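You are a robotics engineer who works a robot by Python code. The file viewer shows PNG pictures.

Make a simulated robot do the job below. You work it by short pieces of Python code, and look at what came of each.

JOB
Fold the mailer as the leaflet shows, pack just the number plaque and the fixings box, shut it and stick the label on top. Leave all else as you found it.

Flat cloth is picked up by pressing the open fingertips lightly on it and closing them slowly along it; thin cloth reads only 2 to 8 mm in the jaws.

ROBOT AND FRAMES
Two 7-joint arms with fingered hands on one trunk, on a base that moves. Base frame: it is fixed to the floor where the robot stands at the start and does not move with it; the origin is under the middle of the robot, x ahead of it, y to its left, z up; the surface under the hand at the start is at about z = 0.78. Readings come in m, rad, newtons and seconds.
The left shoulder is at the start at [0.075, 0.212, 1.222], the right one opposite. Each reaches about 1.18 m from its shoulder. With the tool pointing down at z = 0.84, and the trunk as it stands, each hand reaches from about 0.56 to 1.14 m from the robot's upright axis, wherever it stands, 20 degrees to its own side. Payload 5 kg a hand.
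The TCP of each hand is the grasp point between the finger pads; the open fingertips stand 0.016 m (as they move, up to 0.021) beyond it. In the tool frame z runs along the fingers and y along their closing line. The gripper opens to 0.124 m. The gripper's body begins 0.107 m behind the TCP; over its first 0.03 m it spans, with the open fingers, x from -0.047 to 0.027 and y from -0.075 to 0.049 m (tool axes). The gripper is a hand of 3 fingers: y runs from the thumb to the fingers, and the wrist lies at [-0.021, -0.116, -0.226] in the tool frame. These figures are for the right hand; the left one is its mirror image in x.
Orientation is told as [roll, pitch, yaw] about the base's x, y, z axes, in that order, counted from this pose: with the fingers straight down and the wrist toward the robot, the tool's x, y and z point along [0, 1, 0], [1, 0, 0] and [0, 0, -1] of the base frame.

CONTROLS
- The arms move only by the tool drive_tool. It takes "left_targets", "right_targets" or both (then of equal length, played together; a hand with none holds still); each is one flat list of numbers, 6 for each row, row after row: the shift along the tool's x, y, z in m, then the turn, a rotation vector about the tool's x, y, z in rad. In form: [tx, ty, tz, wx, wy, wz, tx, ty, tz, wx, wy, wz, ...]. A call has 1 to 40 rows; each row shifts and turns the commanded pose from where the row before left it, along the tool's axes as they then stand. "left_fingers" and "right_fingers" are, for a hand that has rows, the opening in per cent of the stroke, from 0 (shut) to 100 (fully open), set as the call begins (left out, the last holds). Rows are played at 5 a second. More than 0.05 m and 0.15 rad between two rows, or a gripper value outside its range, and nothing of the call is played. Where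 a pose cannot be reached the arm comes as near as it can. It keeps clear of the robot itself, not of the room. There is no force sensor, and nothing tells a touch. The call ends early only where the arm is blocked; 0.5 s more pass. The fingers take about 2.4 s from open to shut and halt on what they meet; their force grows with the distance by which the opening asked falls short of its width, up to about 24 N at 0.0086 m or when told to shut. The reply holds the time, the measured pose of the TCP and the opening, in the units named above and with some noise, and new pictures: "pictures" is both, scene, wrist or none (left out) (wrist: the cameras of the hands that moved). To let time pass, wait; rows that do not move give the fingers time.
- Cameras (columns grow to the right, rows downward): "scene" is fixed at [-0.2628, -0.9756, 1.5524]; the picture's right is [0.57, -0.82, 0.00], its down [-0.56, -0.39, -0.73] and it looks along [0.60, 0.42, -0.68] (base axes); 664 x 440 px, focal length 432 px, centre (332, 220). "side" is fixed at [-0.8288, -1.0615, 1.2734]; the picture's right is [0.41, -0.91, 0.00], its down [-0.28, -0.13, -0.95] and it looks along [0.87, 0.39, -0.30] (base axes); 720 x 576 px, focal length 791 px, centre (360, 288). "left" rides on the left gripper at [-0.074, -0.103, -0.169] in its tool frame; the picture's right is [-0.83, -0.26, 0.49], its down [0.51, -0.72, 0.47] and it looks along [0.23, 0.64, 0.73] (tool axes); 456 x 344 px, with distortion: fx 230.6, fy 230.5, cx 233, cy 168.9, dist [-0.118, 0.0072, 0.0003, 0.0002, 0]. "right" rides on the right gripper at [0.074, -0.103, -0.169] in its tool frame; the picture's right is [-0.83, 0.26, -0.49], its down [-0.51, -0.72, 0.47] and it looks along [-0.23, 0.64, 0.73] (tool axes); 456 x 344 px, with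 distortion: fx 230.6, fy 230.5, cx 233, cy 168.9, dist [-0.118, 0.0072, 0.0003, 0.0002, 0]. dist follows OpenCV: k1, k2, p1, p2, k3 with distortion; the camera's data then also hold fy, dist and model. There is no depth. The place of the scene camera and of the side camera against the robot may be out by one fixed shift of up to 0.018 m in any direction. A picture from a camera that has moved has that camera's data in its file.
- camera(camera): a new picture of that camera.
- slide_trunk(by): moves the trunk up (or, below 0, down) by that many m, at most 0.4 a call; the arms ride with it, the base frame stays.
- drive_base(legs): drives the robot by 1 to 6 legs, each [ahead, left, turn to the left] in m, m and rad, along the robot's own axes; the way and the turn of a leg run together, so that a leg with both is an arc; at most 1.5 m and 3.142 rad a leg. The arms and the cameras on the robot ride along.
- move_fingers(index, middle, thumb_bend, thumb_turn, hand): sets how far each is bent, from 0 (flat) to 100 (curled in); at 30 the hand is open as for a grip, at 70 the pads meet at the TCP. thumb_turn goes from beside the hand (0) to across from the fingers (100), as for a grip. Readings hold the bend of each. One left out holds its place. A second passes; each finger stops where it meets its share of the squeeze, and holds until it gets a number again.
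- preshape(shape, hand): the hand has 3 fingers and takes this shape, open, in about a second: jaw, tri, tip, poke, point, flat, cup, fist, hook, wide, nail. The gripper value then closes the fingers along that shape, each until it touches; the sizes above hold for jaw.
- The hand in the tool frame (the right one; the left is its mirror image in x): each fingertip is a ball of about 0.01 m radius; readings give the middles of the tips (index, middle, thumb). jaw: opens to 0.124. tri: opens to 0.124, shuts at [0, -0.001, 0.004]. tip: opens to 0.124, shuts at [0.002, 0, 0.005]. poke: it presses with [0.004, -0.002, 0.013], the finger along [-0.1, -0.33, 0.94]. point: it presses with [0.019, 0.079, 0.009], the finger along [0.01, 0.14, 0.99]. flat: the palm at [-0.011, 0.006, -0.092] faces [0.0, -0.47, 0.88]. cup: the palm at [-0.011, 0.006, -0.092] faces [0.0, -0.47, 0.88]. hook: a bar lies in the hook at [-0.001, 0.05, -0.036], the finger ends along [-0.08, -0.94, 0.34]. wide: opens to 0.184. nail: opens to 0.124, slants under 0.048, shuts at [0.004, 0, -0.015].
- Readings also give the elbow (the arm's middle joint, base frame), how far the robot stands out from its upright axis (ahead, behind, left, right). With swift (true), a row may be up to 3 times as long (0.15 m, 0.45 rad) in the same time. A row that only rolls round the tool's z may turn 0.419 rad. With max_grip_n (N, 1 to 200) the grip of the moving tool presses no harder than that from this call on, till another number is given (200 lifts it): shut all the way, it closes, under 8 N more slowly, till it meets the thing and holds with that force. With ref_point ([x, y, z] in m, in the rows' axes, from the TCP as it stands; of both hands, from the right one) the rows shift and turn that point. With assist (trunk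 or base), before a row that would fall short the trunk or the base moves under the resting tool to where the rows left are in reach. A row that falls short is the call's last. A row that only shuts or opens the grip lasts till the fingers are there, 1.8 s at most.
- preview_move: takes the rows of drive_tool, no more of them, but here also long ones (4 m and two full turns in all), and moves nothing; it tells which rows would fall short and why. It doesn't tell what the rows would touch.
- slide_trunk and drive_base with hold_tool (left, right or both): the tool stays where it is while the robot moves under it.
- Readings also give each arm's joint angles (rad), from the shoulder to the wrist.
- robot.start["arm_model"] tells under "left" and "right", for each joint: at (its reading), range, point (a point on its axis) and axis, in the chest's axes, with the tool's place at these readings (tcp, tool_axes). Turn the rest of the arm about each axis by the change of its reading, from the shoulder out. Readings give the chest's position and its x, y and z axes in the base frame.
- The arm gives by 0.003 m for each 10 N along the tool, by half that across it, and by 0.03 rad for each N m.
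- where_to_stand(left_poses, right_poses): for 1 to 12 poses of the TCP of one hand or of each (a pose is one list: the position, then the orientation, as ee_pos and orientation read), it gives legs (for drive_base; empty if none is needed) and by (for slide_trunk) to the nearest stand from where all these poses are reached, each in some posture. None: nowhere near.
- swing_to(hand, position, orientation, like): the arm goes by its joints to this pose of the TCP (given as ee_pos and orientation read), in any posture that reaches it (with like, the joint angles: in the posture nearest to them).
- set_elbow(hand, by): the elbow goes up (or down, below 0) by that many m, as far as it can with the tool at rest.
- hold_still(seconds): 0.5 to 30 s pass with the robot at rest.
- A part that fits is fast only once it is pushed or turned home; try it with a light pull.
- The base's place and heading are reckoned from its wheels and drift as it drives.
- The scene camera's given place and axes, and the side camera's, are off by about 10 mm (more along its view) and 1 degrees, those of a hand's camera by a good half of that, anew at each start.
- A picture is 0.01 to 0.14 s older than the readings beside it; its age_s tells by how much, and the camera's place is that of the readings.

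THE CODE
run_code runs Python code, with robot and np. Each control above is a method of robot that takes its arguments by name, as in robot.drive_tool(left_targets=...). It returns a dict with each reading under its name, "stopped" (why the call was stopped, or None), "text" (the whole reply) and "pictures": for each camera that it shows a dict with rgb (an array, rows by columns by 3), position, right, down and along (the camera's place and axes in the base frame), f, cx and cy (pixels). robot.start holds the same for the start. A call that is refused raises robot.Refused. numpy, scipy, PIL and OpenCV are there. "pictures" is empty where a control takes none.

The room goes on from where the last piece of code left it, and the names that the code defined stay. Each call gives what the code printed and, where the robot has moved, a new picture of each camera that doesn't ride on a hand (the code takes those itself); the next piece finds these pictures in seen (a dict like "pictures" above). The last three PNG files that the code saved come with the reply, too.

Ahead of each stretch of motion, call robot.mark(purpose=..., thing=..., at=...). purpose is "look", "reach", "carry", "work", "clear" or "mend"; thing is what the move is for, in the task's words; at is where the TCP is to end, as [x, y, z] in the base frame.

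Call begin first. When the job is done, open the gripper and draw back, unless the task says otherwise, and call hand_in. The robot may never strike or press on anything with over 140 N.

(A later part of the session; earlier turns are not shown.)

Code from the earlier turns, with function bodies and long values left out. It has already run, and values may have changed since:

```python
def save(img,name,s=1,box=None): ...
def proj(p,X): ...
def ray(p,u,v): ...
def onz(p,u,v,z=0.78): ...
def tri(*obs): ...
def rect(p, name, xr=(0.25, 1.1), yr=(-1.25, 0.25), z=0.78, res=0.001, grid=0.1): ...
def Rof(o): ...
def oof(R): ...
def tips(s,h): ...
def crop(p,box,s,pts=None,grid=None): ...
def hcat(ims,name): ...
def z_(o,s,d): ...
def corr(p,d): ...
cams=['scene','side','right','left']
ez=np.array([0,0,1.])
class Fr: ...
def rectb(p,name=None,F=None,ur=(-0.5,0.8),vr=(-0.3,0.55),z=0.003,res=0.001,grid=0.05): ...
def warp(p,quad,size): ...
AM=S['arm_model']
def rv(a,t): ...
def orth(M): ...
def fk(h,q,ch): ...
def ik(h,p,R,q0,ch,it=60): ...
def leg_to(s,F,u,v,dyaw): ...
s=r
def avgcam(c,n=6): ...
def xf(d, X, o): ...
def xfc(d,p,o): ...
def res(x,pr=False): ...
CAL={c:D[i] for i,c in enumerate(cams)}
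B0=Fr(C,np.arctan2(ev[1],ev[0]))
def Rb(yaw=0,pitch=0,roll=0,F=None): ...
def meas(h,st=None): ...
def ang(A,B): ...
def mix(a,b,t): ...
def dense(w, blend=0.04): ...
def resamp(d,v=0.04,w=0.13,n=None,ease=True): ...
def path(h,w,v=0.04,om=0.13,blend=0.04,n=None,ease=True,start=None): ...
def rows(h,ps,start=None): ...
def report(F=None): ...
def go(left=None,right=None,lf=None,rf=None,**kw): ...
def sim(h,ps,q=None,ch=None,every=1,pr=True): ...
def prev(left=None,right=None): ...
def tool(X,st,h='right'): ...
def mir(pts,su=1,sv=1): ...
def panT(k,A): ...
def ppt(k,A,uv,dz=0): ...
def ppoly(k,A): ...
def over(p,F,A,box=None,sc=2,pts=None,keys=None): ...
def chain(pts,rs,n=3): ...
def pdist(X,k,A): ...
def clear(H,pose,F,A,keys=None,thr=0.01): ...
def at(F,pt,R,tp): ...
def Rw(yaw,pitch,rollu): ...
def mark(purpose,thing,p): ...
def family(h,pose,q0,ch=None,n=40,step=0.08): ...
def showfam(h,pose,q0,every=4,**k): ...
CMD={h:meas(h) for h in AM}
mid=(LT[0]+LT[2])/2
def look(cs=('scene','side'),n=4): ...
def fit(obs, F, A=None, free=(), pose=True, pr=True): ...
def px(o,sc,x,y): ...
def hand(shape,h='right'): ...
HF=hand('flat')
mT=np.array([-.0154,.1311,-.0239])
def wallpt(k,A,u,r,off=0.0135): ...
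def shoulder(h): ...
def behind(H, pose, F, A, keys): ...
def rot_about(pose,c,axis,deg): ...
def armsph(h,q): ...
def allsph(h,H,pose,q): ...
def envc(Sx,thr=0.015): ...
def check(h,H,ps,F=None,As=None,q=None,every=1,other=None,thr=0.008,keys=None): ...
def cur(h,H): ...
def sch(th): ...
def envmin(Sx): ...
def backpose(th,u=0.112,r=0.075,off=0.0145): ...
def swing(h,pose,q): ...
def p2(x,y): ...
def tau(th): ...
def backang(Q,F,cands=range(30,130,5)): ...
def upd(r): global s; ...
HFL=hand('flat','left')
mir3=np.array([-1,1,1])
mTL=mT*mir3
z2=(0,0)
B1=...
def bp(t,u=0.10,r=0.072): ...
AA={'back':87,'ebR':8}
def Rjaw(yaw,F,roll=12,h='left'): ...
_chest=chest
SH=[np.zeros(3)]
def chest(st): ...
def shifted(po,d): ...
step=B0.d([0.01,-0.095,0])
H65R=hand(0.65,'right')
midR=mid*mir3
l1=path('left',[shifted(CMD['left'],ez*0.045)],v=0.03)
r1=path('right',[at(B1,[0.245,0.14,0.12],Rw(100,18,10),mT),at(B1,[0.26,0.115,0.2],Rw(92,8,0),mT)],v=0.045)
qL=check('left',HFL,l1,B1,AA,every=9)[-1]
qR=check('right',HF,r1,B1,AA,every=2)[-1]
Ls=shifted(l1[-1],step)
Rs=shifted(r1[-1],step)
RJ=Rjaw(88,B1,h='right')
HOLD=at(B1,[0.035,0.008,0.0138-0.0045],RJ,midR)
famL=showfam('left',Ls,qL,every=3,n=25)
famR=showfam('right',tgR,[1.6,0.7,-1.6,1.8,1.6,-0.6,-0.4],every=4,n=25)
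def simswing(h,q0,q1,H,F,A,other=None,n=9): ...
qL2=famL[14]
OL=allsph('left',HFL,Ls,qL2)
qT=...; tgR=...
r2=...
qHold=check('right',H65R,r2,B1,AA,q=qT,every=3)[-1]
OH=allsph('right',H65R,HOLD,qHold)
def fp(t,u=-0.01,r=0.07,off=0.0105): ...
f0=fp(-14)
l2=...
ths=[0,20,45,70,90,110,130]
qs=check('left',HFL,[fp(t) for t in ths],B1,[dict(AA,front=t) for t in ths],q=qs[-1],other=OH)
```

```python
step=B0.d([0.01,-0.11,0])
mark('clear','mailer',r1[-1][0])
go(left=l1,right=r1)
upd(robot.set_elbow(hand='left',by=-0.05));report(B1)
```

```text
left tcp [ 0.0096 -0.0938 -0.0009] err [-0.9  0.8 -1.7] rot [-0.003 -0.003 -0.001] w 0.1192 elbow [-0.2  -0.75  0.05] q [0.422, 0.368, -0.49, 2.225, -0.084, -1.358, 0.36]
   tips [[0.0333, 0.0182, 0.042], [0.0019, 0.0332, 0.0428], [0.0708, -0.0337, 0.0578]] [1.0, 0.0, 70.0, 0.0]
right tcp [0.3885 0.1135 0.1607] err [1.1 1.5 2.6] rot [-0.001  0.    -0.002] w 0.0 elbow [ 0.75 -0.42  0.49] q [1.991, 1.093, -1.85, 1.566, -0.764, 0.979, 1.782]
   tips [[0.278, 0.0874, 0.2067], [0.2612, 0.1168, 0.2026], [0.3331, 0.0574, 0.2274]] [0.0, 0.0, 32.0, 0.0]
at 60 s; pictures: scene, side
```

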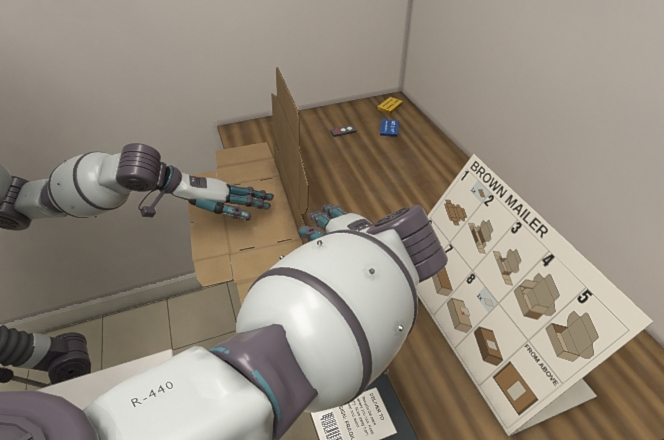

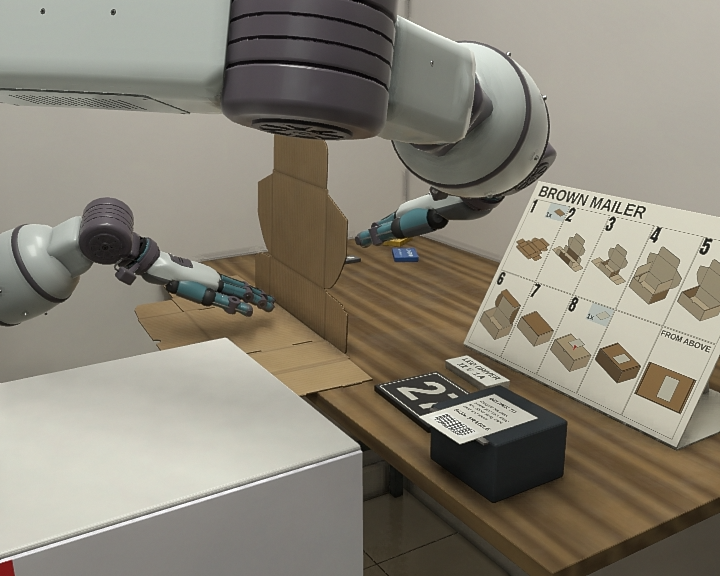

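```python
bp0=B0.l(list(s['robot x, y, heading'][:2])+[0.78])
leg=leg_to(s,B0,bp0[0]+0.01,bp0[1]-0.11,s['robot x, y, heading'][2]-B0.yaw);leg[2]=0.0
mark('reach','mailer',HOLD[0])
upd(robot.drive_base(legs=[leg]))
upd(robot.preshape(shape='jaw',hand='right'))
CMD={h:meas(h) for h in AM};report(B1);print(B0.l(list(s['robot x, y, heading'][:2])+[0.78]))
Q=look(cams)
hcat([over(Q['left'],B1,AA,sc=2),over(Q['right'],B1,AA,sc=2)],'a.png')
over(Q['side'],B1,AA,(0,110,520,420),2.7,np.vstack([tips(s,'left'),tips(s,'right')])).save('b.png')
qR=np.array(s['right_joint angles']);OL=cur('left',HFL)
for uu,vv in ((0.32,-0.06),(0.28,-0.1)):
    tgR=at(B1,[uu,vv,0.16],Rjaw(85,B1,h='right'),midR);qT,e=ik('right',*tgR,[1.9,1.0,-1.7,1.9,1.5,-0.7,-0.4],chest(s));print(qT.round(2))
    simswing('right',qR,qT,hand('open'),B1,AA,OL)
```

```text
left tcp [ 0.0259 -0.2075 -0.0018] err [0. 0. 0.] rot [0. 0. 0.] w 0.1192 elbow [-0.19 -0.87  0.04] q [0.422, 0.368, -0.492, 2.224, -0.086, -1.358, 0.361]
   tips [[0.0496, -0.0956, 0.0411], [0.0181, -0.0806, 0.0419], [0.0872, -0.1474, 0.0568]] [1.0, 0.0, 70.0, 0.0]
right tcp [ 0.4051 -0.001   0.1609] err [0. 0. 0.] rot [0. 0. 0.] w 0.1173 elbow [ 0.76 -0.53  0.49] q [1.993, 1.094, -1.85, 1.567, -0.766, 0.979, 1.782]
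   tips [[0.3321, -0.017, 0.168], [0.3276, 0.0079, 0.1666], [0.4694, -0.0059, 0.1471]] [30.0, 28.0, 32.0, 90.0]
[ 0.18210753 -0.91562239  0.        ]
[ 1.89  1.15 -1.7   1.99  1.62 -0.7  -0.59]
[0.405 0.001 0.161] el [ 0.76 -0.53  0.49] {}
[0.336 0.023 0.207] el [ 0.76 -0.53  0.49] {}
[0.296 0.054 0.253] el [ 0.76 -0.53  0.48] {}
[0.283 0.086 0.281] el [ 0.77 -0.53  0.48] {}
[0.289 0.108 0.284] el [ 0.77 -0.54  0.48] {}
[0.303 0.109 0.262] el [ 0.77 -0.54  0.48] {}
[0.315 0.081 0.225] el [ 0.77 -0.54  0.47] {'lfR': (40, 19, 'in')}
[0.32  0.024 0.188] el [ 0.77 -0.54  0.47] {}
[ 0.319 -0.058  0.165] el [ 0.77 -0.55  0.47] {}
[ 1.9   1.11 -1.72  2.09  1.46 -0.69 -0.38]
[0.405 0.001 0.161] el [ 0.76 -0.53  0.49] {}
[0.331 0.015 0.204] el [ 0.76 -0.53  0.49] {}
[0.283 0.037 0.247] el [ 0.76 -0.53  0.48] {}
[0.259 0.059 0.276] el [ 0.76 -0.53  0.48] {}
[0.254 0.074 0.281] el [ 0.76 -0.53  0.48] {}
[0.259 0.07  0.262] el [ 0.76 -0.53  0.48] {}
[0.266 0.041 0.228] el [ 0.76 -0.53  0.47] {'lfR': (33, 9, 'in')}
[ 0.273 -0.016  0.191] el [ 0.76 -0.53  0.47] {}
[ 0.279 -0.098  0.165] el [ 0.77 -0.53  0.47] {}
at 63 s; pictures: scene, side, a.png, b.png
```

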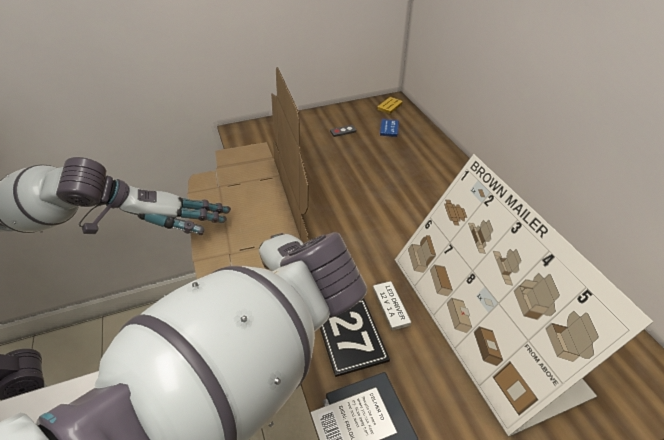

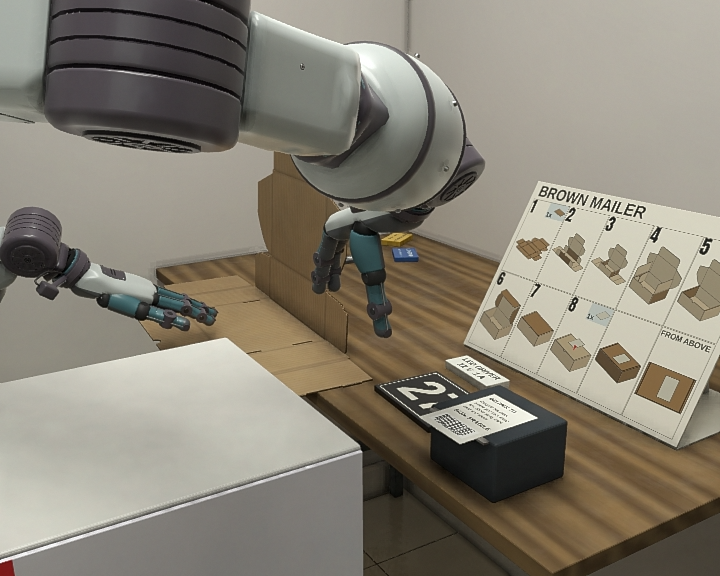

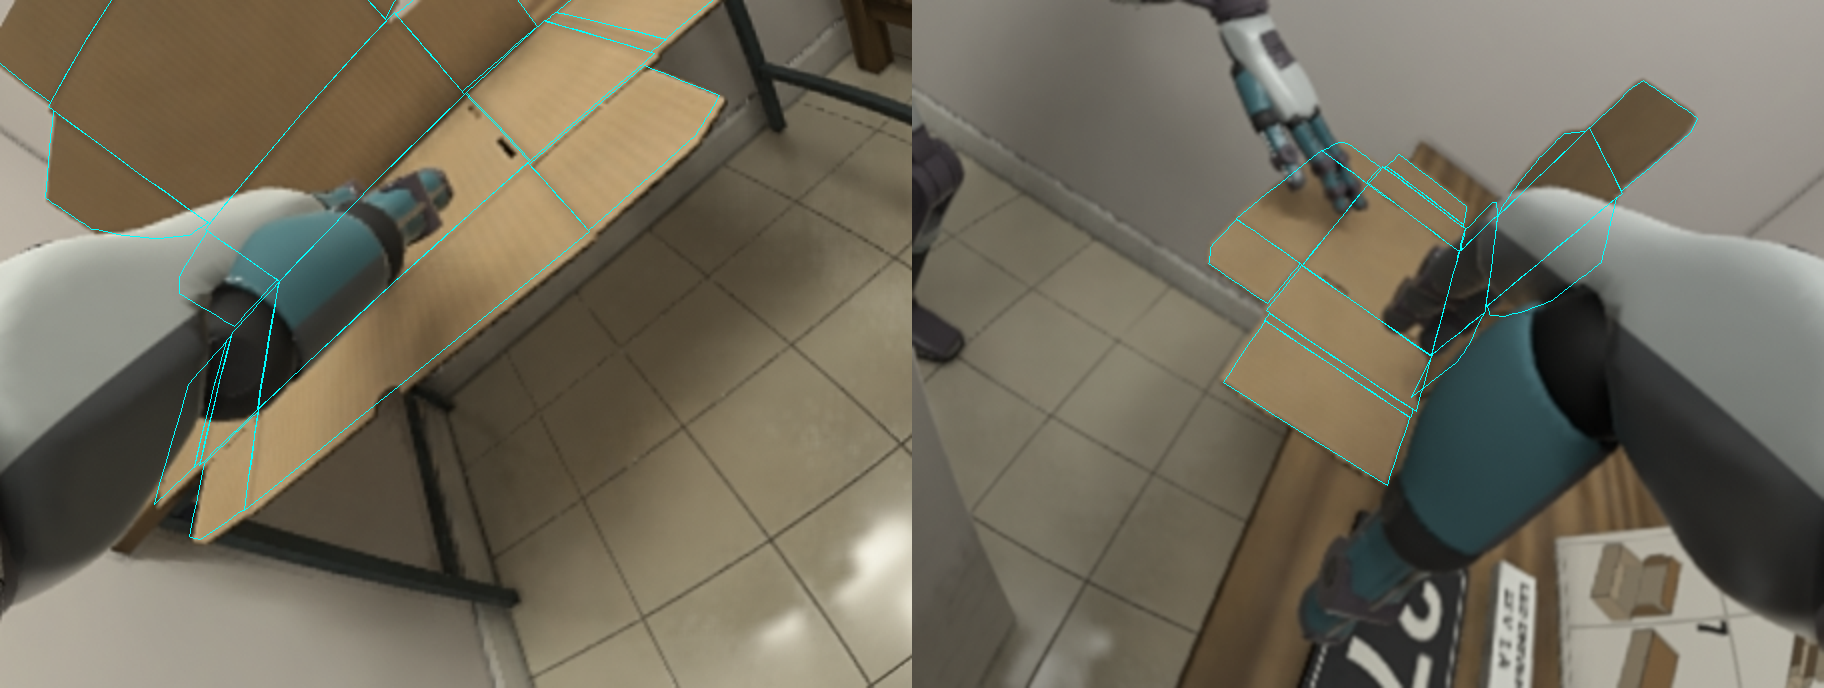

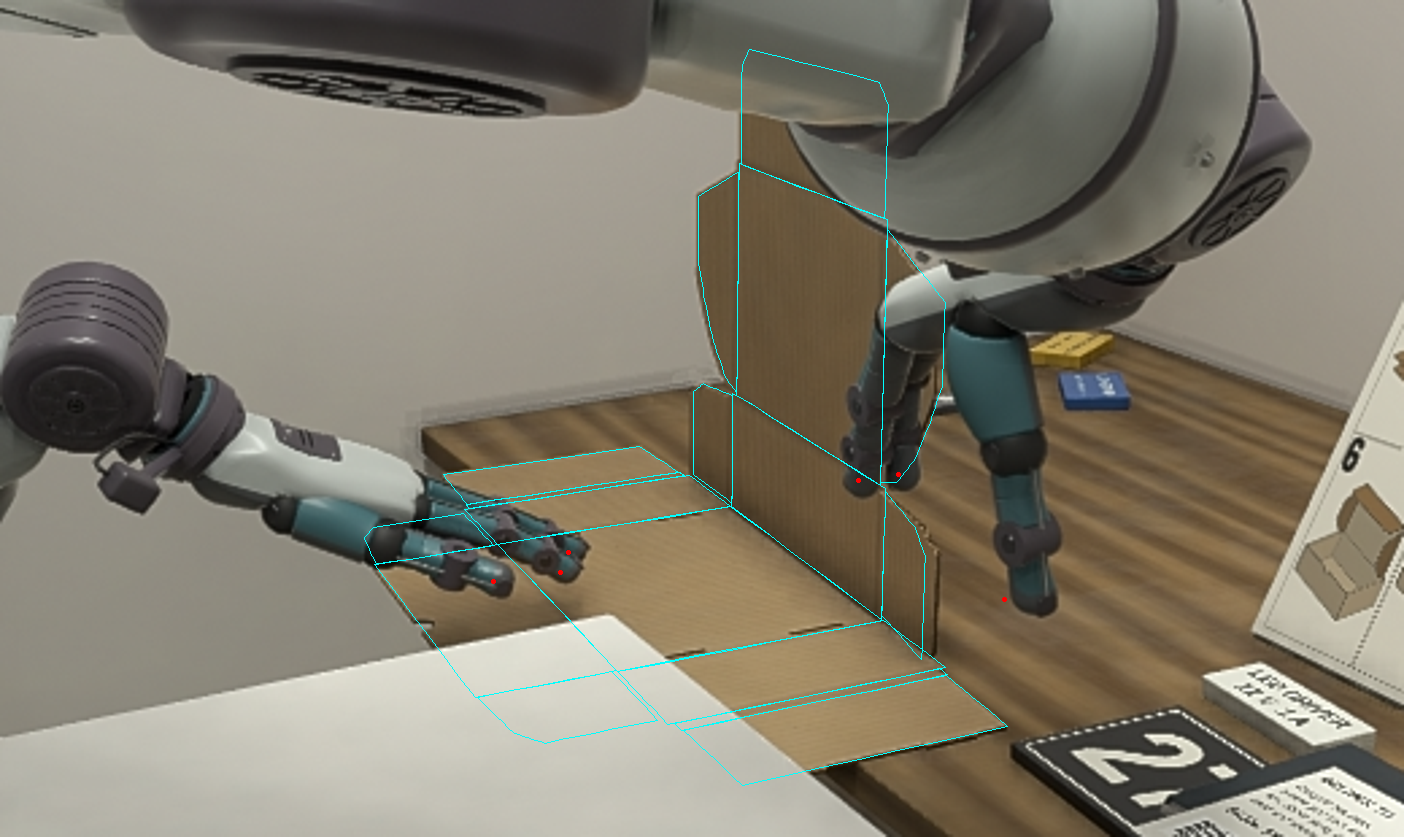

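```python
AA={'back':87,'ebR':2}
ok=swing('right',tgR,qT);report(B1)
def resync(h): CMD[h]=meas(h)
resync('left')
r2=path('right',[at(B1,[0.08,0.0,0.095],RJ,midR),at(B1,[0.035,0.006,0.06],RJ,midR),at(B1,[0.035,0.006,0.024],RJ,midR)],v=0.04)
l2=path('left',[at(B1,[0.0,-0.205,0.035],fp(0)[1],mTL),at(B1,[-0.01,-0.205,-0.03],fp(0)[1],mTL),fp(-20)],v=0.03,blend=0.025,n=len(r2))
if ok:
    check('right',H65R,r2,B1,AA,every=4);check('left',HFL,l2,B1,AA,every=2)
```

```text
left tcp [ 0.0274 -0.2083 -0.0018] err [ 1.5 -0.8  0. ] rot [0.    0.003 0.   ] w 0.1192 elbow [-0.19 -0.87  0.04] q [0.422, 0.368, -0.492, 2.224, -0.086, -1.358, 0.361]
   tips [[0.0511, -0.0963, 0.041], [0.0197, -0.0814, 0.0419], [0.0888, -0.1481, 0.0567]] [1.0, 0.0, 70.0, 0.0]
right tcp [ 0.2788 -0.0985  0.1662] err [-0.7 -1.   1.1] rot [ 0.    -0.001 -0.006] w 0.1213 elbow [ 0.77 -0.54  0.46] q [1.834, 1.115, -1.646, 2.093, 1.442, -0.721, -0.382]
   tips [[0.2076, -0.1001, 0.1622], [0.209, -0.0755, 0.1673], [0.3503, -0.1041, 0.1623]] [31.0, 30.0, 30.0, 97.0]
0  m0.46 q [ 1.8  1.1 -1.6  2.1  1.4 -0.7 -0.4] el [ 0.75 -0.52  0.45] {}
4  m0.73 q [ 1.8  0.8 -1.7  1.8  1.4 -0.7 -0.4] el [ 0.64 -0.43  0.42] {}
8  m0.90 q [ 1.7  0.5 -1.7  1.5  1.4 -0.6 -0.4] el [ 0.53 -0.39  0.38] {}
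9  m0.89 q [ 1.7  0.5 -1.7  1.5  1.4 -0.6 -0.4] el [ 0.53 -0.39  0.37] {'table': (14, 29)}
0  m0.26 q [ 0.4  0.4 -0.5  2.3 -0.1 -1.3  0.4] el [-0.2  -0.89  0.04] {}
2  m0.18 q [ 0.2  0.5 -0.4  2.3 -0.1 -1.2  0.4] el [-0.22 -0.96  0.06] {}
4  m0.14 q [ 0.   0.5 -0.4  2.4 -0.1 -1.   0.5] el [-0.24 -1.04  0.09] {}
6  m0.24 q [ 0.   0.5 -0.4  2.3 -0.2 -0.8  0.5] el [-0.23 -1.05  0.09] {}
8  m0.32 q [ 0.1  0.5 -0.4  2.2 -0.1 -0.8  0.5] el [-0.23 -1.01  0.08] {'front': (7, 5, 'out')}
9  m0.34 q [ 0.1  0.5 -0.4  2.2 -0.1 -0.9  0.5] el [-0.23 -1.    0.07] {'front': (2, 5, 'out')}
at 67 s; pictures: scene, side
```

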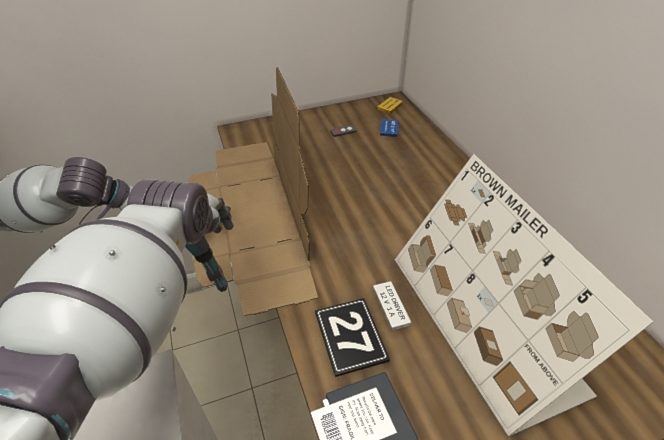

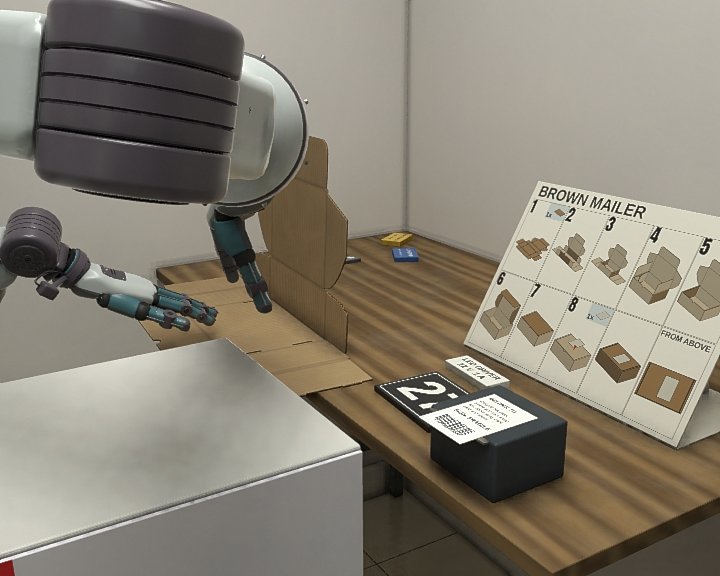

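```python
mark('reach','mailer front wall',l2[-1][0])
go(left=l2,right=r2,rf=65);report(B1);print(s['right_fingertips'])
Q=look(cams)
hcat([over(Q['left'],B1,AA,sc=2),over(Q['right'],B1,AA,sc=2)],'a.png')
```

```text
left tcp [ 0.005  -0.2695 -0.0881] err [-0.4  0.1  1.8] rot [0.002 0.001 0.002] w 0.1192 elbow [-0.22 -1.    0.07] q [0.122, 0.471, -0.391, 2.178, -0.113, -0.853, 0.515]
   tips [[0.0207, -0.165, -0.0268], [-0.0107, -0.1499, -0.0287], [0.056, -0.2188, -0.013]] [1.0, 0.0, 70.0, 0.0]
right tcp [0.0324 0.0091 0.0289] err [-1.9  0.6 -0.2] rot [-0.001 -0.001  0.002] w 0.0799 elbow [ 0.53 -0.39  0.37] q [1.702, 0.499, -1.672, 1.487, 1.395, -0.618, -0.417]
   tips [[-0.0168, 0.0034, 0.0243], [-0.0167, 0.0269, 0.0287], [0.0834, 0.0086, 0.0237]] [44.0, 44.0, 44.0, 99.0]
[[0.0084, 0.0489, 0.0044], [-0.0155, 0.0497, 0.0049], [-0.0004, -0.0511, 0.0039]]
at 69 s; pictures: scene, side, a.png
```

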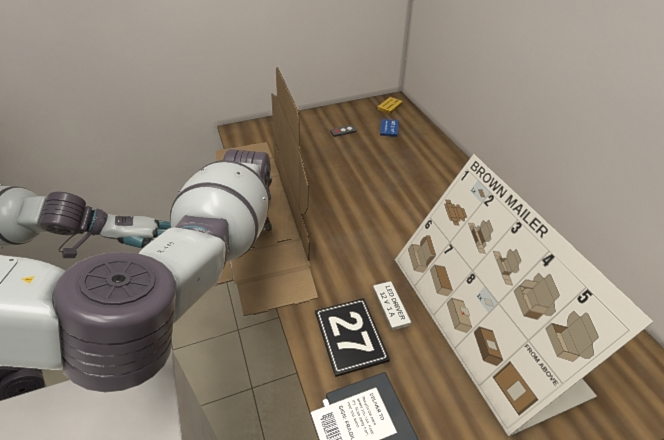

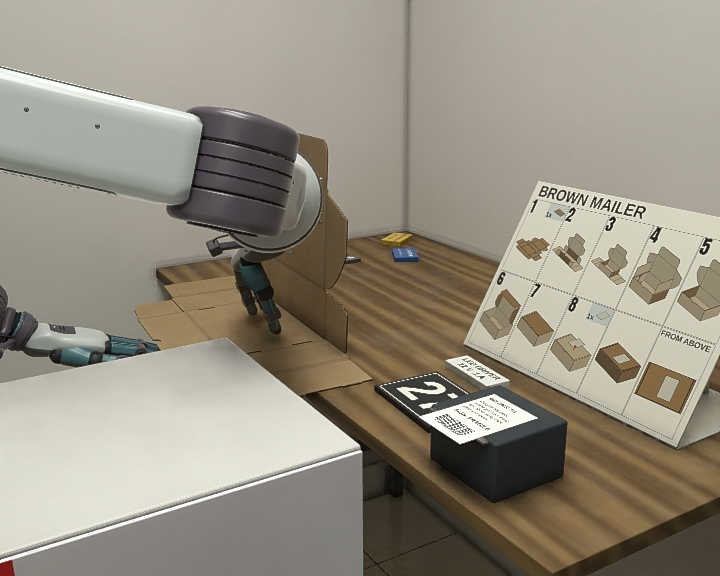

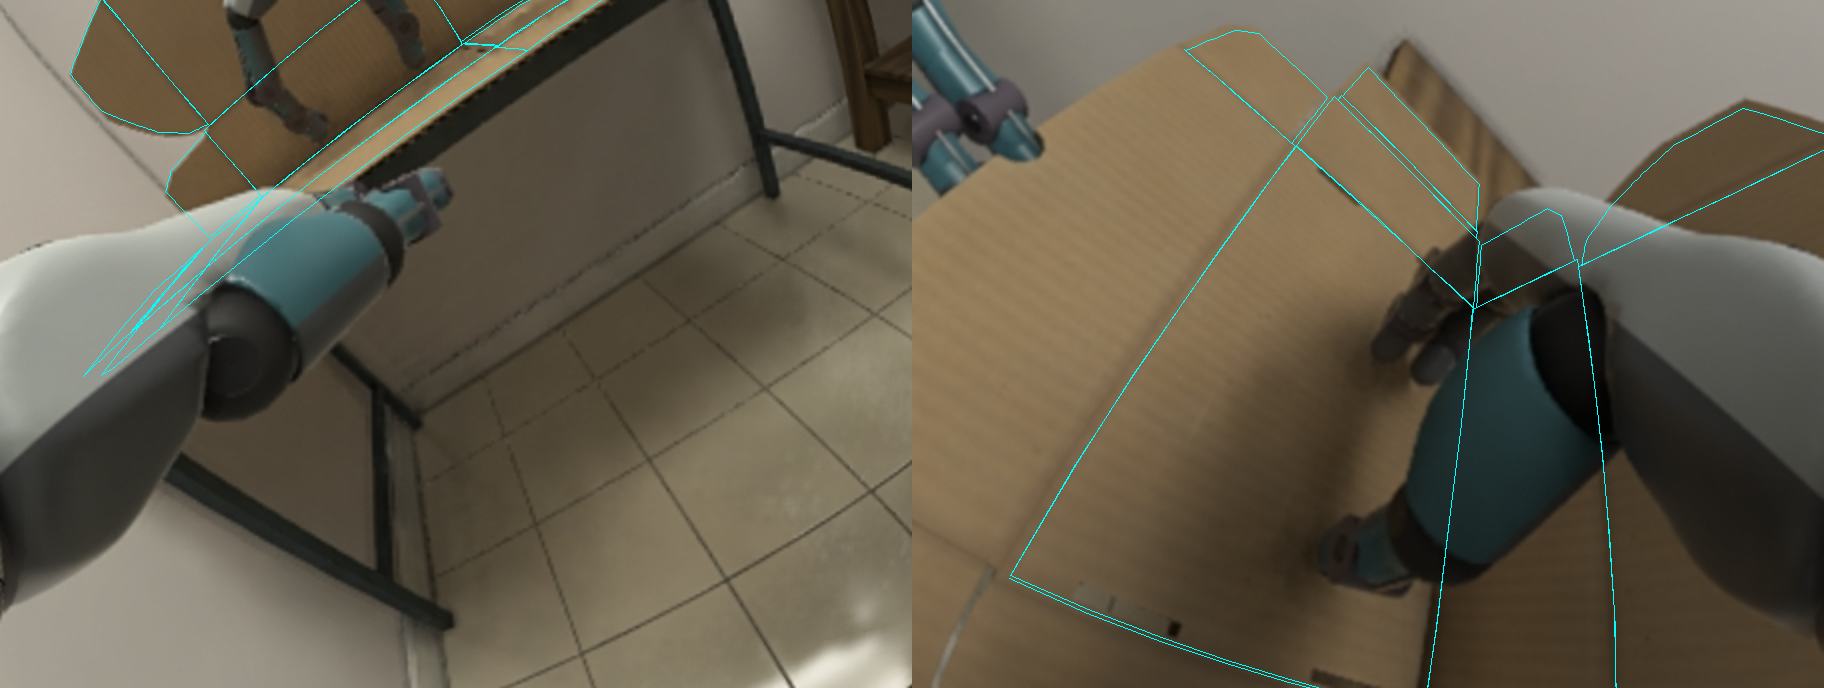

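```python
R_=Q['right'];L_=Q['left']
def rp(x,y): return px(z2,2,x-912,y)
Bn,A=fit([(R_,'base',(.131,-.089),rp(993,568)),(R_,'base',(-.131,-.088),rp(1293,143)),(R_,'siL',(-.313,-.08),rp(1369,63)),(R_,'lfL',(-.202,.308),rp(1745,100)),(R_,'base',(.126,-.063),rp(1080,590)),(R_,'base',(.126,.028),rp(1313,675)),(L_,'lfL',(-.202,.308),px(z2,2,69,75)),(L_,'lid',(-.122,.175),px(z2,2,209,126))],B1,AA,free=('back',))
dOd=Bn.o-B1.o;print(B0.l(B0.o+dOd))
OFF=np.array([0,0,0.0015])+dOd
B0=Fr(B0.o+dOd,B0.yaw);B1=Fr(Bn.o,(B1.yaw+Bn.yaw)/2)
def look(cs=('scene','side'),n=4):
    o={}
    for c in cs:
        q=corr(avgcam(c,n),CAL[c]);q['position']=q['position']+(OFF if c in('scene','side') else np.array([0,0,0.0015]));o[c]=q
    return o
HOLD=at(B1,[0.035,0.008,0.0142-0.005],RJ,midR)
mark('work','mailer front wall',fp(129)[0])
ths=[-20,-20,-20,-12,-2,10,24,38,52,66,80,93,105,115,123,128,129.5]
go(right=[at(B1,[0.035,0.008,0.017],RJ,midR),at(B1,[0.035,0.008,0.012],RJ,midR),HOLD],left=[fp(t) for t in ths]);report(B1)
Q=look(cams);A=dict(AA,front=129)
hcat([over(Q['left'],B1,A,sc=2),over(Q['right'],B1,A,sc=2)],'a.png')
over(Q['side'],B1,A,(90,220,400,410),4.5).save('b.png')
```

```text
res [[-0.3, 0.0], [-0.2, 0.2], [-1.1, 1.8], [-2.2, 0.8], [0.8, -0.1], [-0.4, -0.1], [-0.8, -0.4], [0.1, -0.3]] 
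frame [ 0.0002 -0.1603  0.    ] yaw -4.00 {'back': 88.0, 'ebR': 2.0}
[ 0.00076081 -0.00373475  0.        ]
left tcp [ 0.0038 -0.1843  0.0415] err [-1.6 -1.6  1.9] rot [ 0.009 -0.    -0.002] w 0.1192 elbow [-0.23 -0.8   0.06] q [0.574, 0.422, -0.415, 2.199, 0.244, -1.517, 0.41]
   tips [[0.0198, -0.0672, 0.0726], [-0.0108, -0.0517, 0.0721], [0.0549, -0.1155, 0.1004]] [1.0, 0.0, 70.0, 0.0]
right tcp [0.0342 0.0112 0.0199] err [-0.   0.7  5.6] rot [ 0.003 -0.001  0.003] w 0.0779 elbow [ 0.53 -0.39  0.36] q [1.686, 0.499, -1.672, 1.484, 1.382, -0.607, -0.421]
   tips [[-0.0131, 0.006, 0.0146], [-0.015, 0.0288, 0.0198], [0.0841, 0.0137, 0.0158]] [45.0, 44.0, 46.0, 100.0]
at 73 s; pictures: scene, side, a.png, b.png
```

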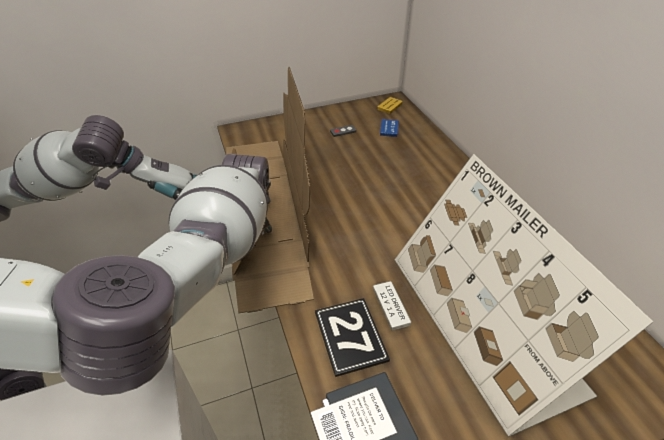

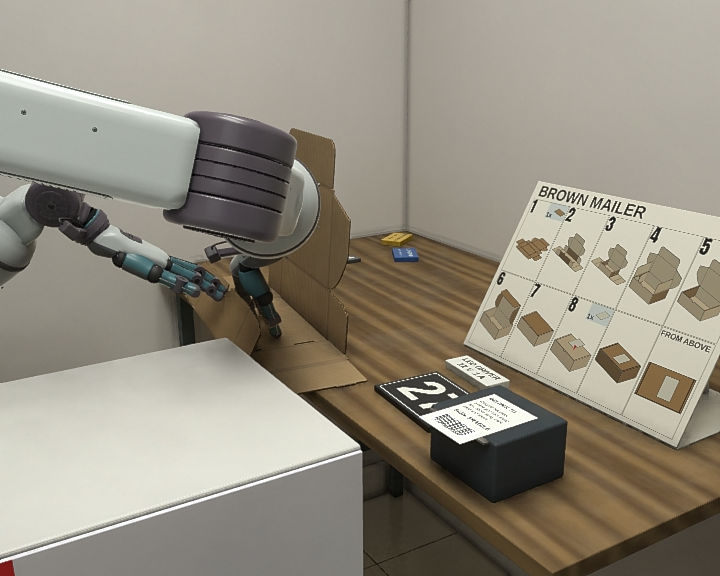

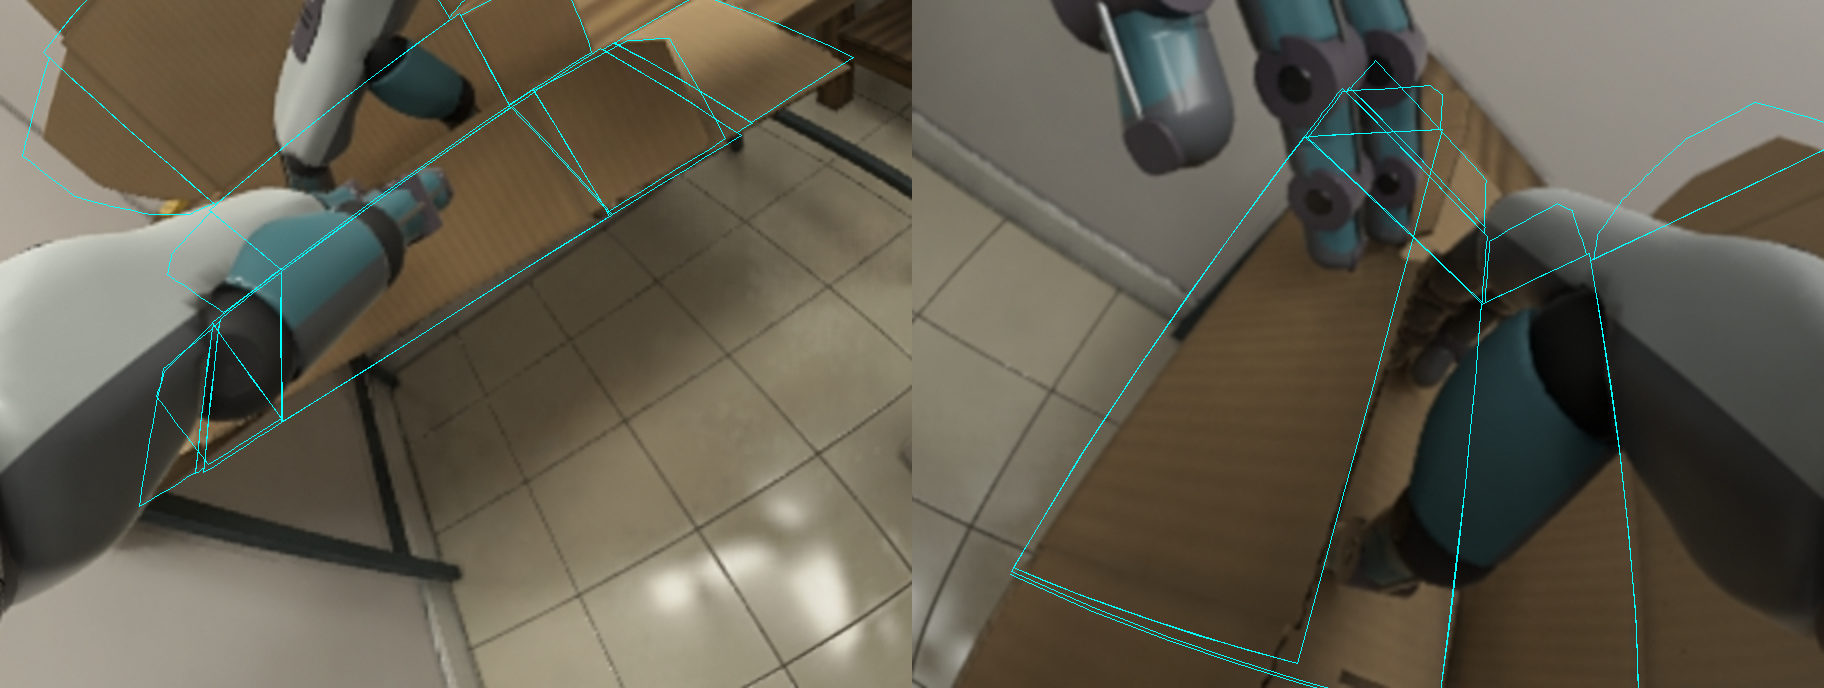

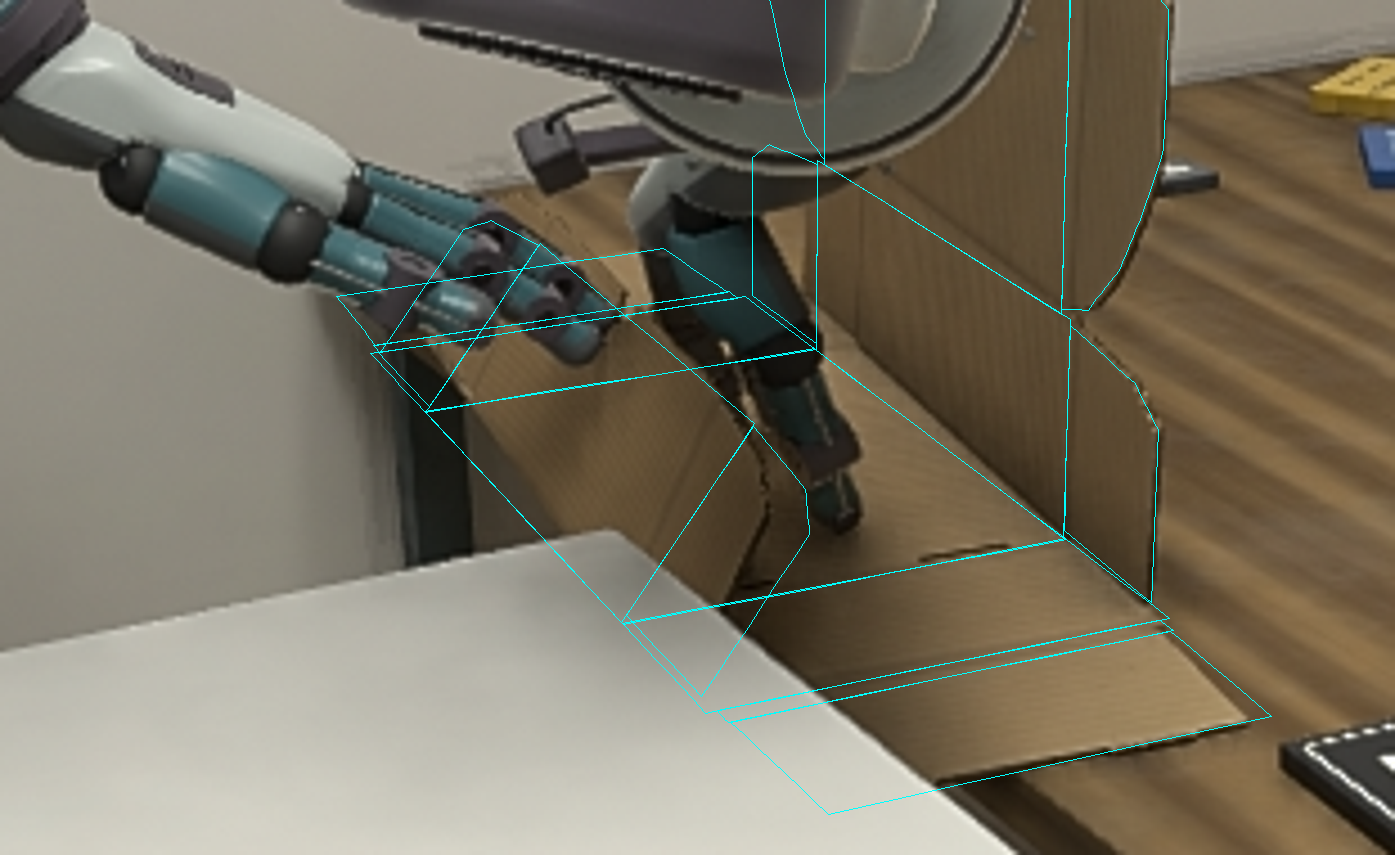

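```python
L_,R_,Sd=Q['left'],Q['right'],Q['side'];o1=(90,220)
B1,A=fit([(Sd,'siR',(.313,.08),px(o1,4.5,1250,720)),(Sd,'base',(.126,.028),px(o1,4.5,919,559)),(Sd,'base',(.126,.063),px(o1,4.5,1008,546)),(Sd,'back',(-.125,.175),px(o1,4.5,880,165)),(Sd,'efR',(.211,-.157),px(o1,4.5,768,510)),(L_,'siR',(.313,-.08),px(z2,2,853,66)),(L_,'lfL',(-.202,.308),px(z2,2,42,135)),(L_,'efR',(.211,-.157),px(z2,2,666,40)),(L_,'efR',(.211,-.091),px(z2,2,715,143)),(R_,'lfL',(-.202,.308),rp(1779,137)),(R_,'front',(.13,-.174),rp(1290,620))],B1,dict(AA,front=122),free=('back','front'))
print(clear(HFL,meas('left'),B1,A,thr=0.02),clear(H65R,meas('right'),B1,A,thr=0.03));report(B1)
hcat([over(Q['left'],B1,A,sc=2),over(Q['right'],B1,A,sc=2)],'a.png')
```

```text
res [[0.5, 0.6], [0.9, 0.1], [0.4, -0.2], [-1.4, -1.5], [-0.4, 1.0], [-0.0, 1.0], [-0.5, 0.5], [1.4, -0.6], [-0.1, 2.4], [-2.6, 2.5], [0.3, 0.0]] 
frame [-0.0027 -0.1443  0.    ] yaw -7.50 {'back': 85.2, 'ebR': 2.0, 'front': 117.7}
{'front': (-3, 9, 'out')} {'base': (2, 19, 'in'), 'front': (13, 11, 'in'), 'table': (6, 19)}
left tcp [ 0.0194 -0.1955  0.0415] err [-1.5 -1.7  1.9] rot [ 0.008  0.001 -0.002] w 0.1192 elbow [-0.23 -0.8   0.06] q [0.574, 0.422, -0.415, 2.199, 0.244, -1.517, 0.41]
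   tips [[0.0278, -0.0776, 0.0726], [-0.0037, -0.0642, 0.0721], [0.066, -0.1236, 0.1004]] [1.0, 0.0, 70.0, 0.0]
right tcp [0.0371 0.0015 0.0199] err [-0.1  0.7  5.6] rot [ 0.003 -0.001  0.003] w 0.0779 elbow [ 0.53 -0.39  0.36] q [1.686, 0.499, -1.672, 1.484, 1.382, -0.607, -0.421]
   tips [[-0.0098, -0.0068, 0.0146], [-0.0131, 0.0159, 0.0198], [0.0868, 0.0072, 0.0158]] [45.0, 44.0, 46.0, 100.0]
at 73 s; pictures: a.png
```

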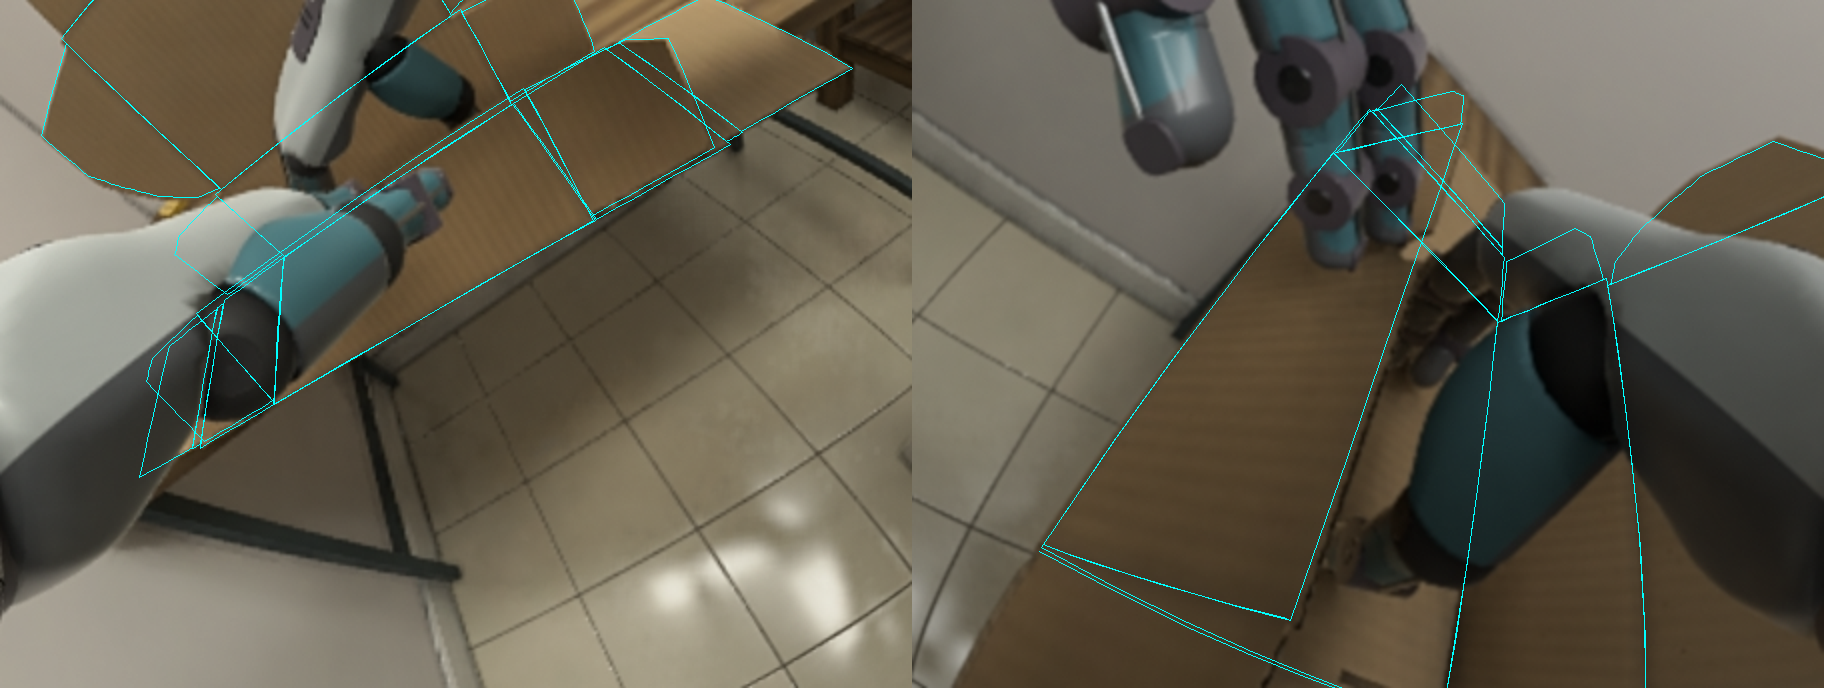

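```python
Rl=CMD['left'][1]
def fq(t,u=0.0,r=0.069,off=0.0075): return at(B1,wallpt('front',{'front':t},u,r,off),Rl,mTL)
go(left=[fq(121),fq(125),fq(128),fq(129)])
Qa=look(('left','right'),2)
mark('clear','mailer front wall',fq(72)[0])
go(left=[fq(t,u) for t,u in [(124,0),(114,-.002),(103,-.005),(92,-.01),(81,-.015),(72,-.02)]]);report(B1)
Q=look(cams);A=dict(AA,front=88)
hcat([over(Qa['left'],B1,dict(AA,front=129),sc=2),over(Qa['right'],B1,dict(AA,front=129),sc=2)],'a.png')
hcat([over(Q['left'],B1,A,sc=2),over(Q['right'],B1,A,sc=2)],'b.png')
over(Q['side'],B1,A,(90,220,400,410),4.5).save('c.png')
```

```text
left tcp [ 0.0028 -0.246   0.042 ] err [-1.   0.3 -0.2] rot [ 0.006 -0.001 -0.001] w 0.1192 elbow [-0.26 -0.85  0.07] q [0.473, 0.497, -0.365, 2.302, 0.276, -1.504, 0.424]
   tips [[0.0111, -0.128, 0.0727], [-0.0206, -0.1165, 0.0661], [0.0492, -0.1739, 0.1007]] [1.0, 0.0, 70.0, 0.0]
right tcp [0.0372 0.0016 0.0199] err [-0.1  0.8  5.6] rot [ 0.002 -0.001 -0.   ] w 0.078 elbow [ 0.53 -0.39  0.36] q [1.686, 0.499, -1.672, 1.484, 1.381, -0.607, -0.419]
   tips [[-0.0119, -0.007, 0.0149], [-0.0131, 0.0162, 0.0198], [0.0868, 0.0072, 0.0158]] [45.0, 44.0, 46.0, 100.0]
at 77 s; pictures: scene, side, a.png, b.png, c.png
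```

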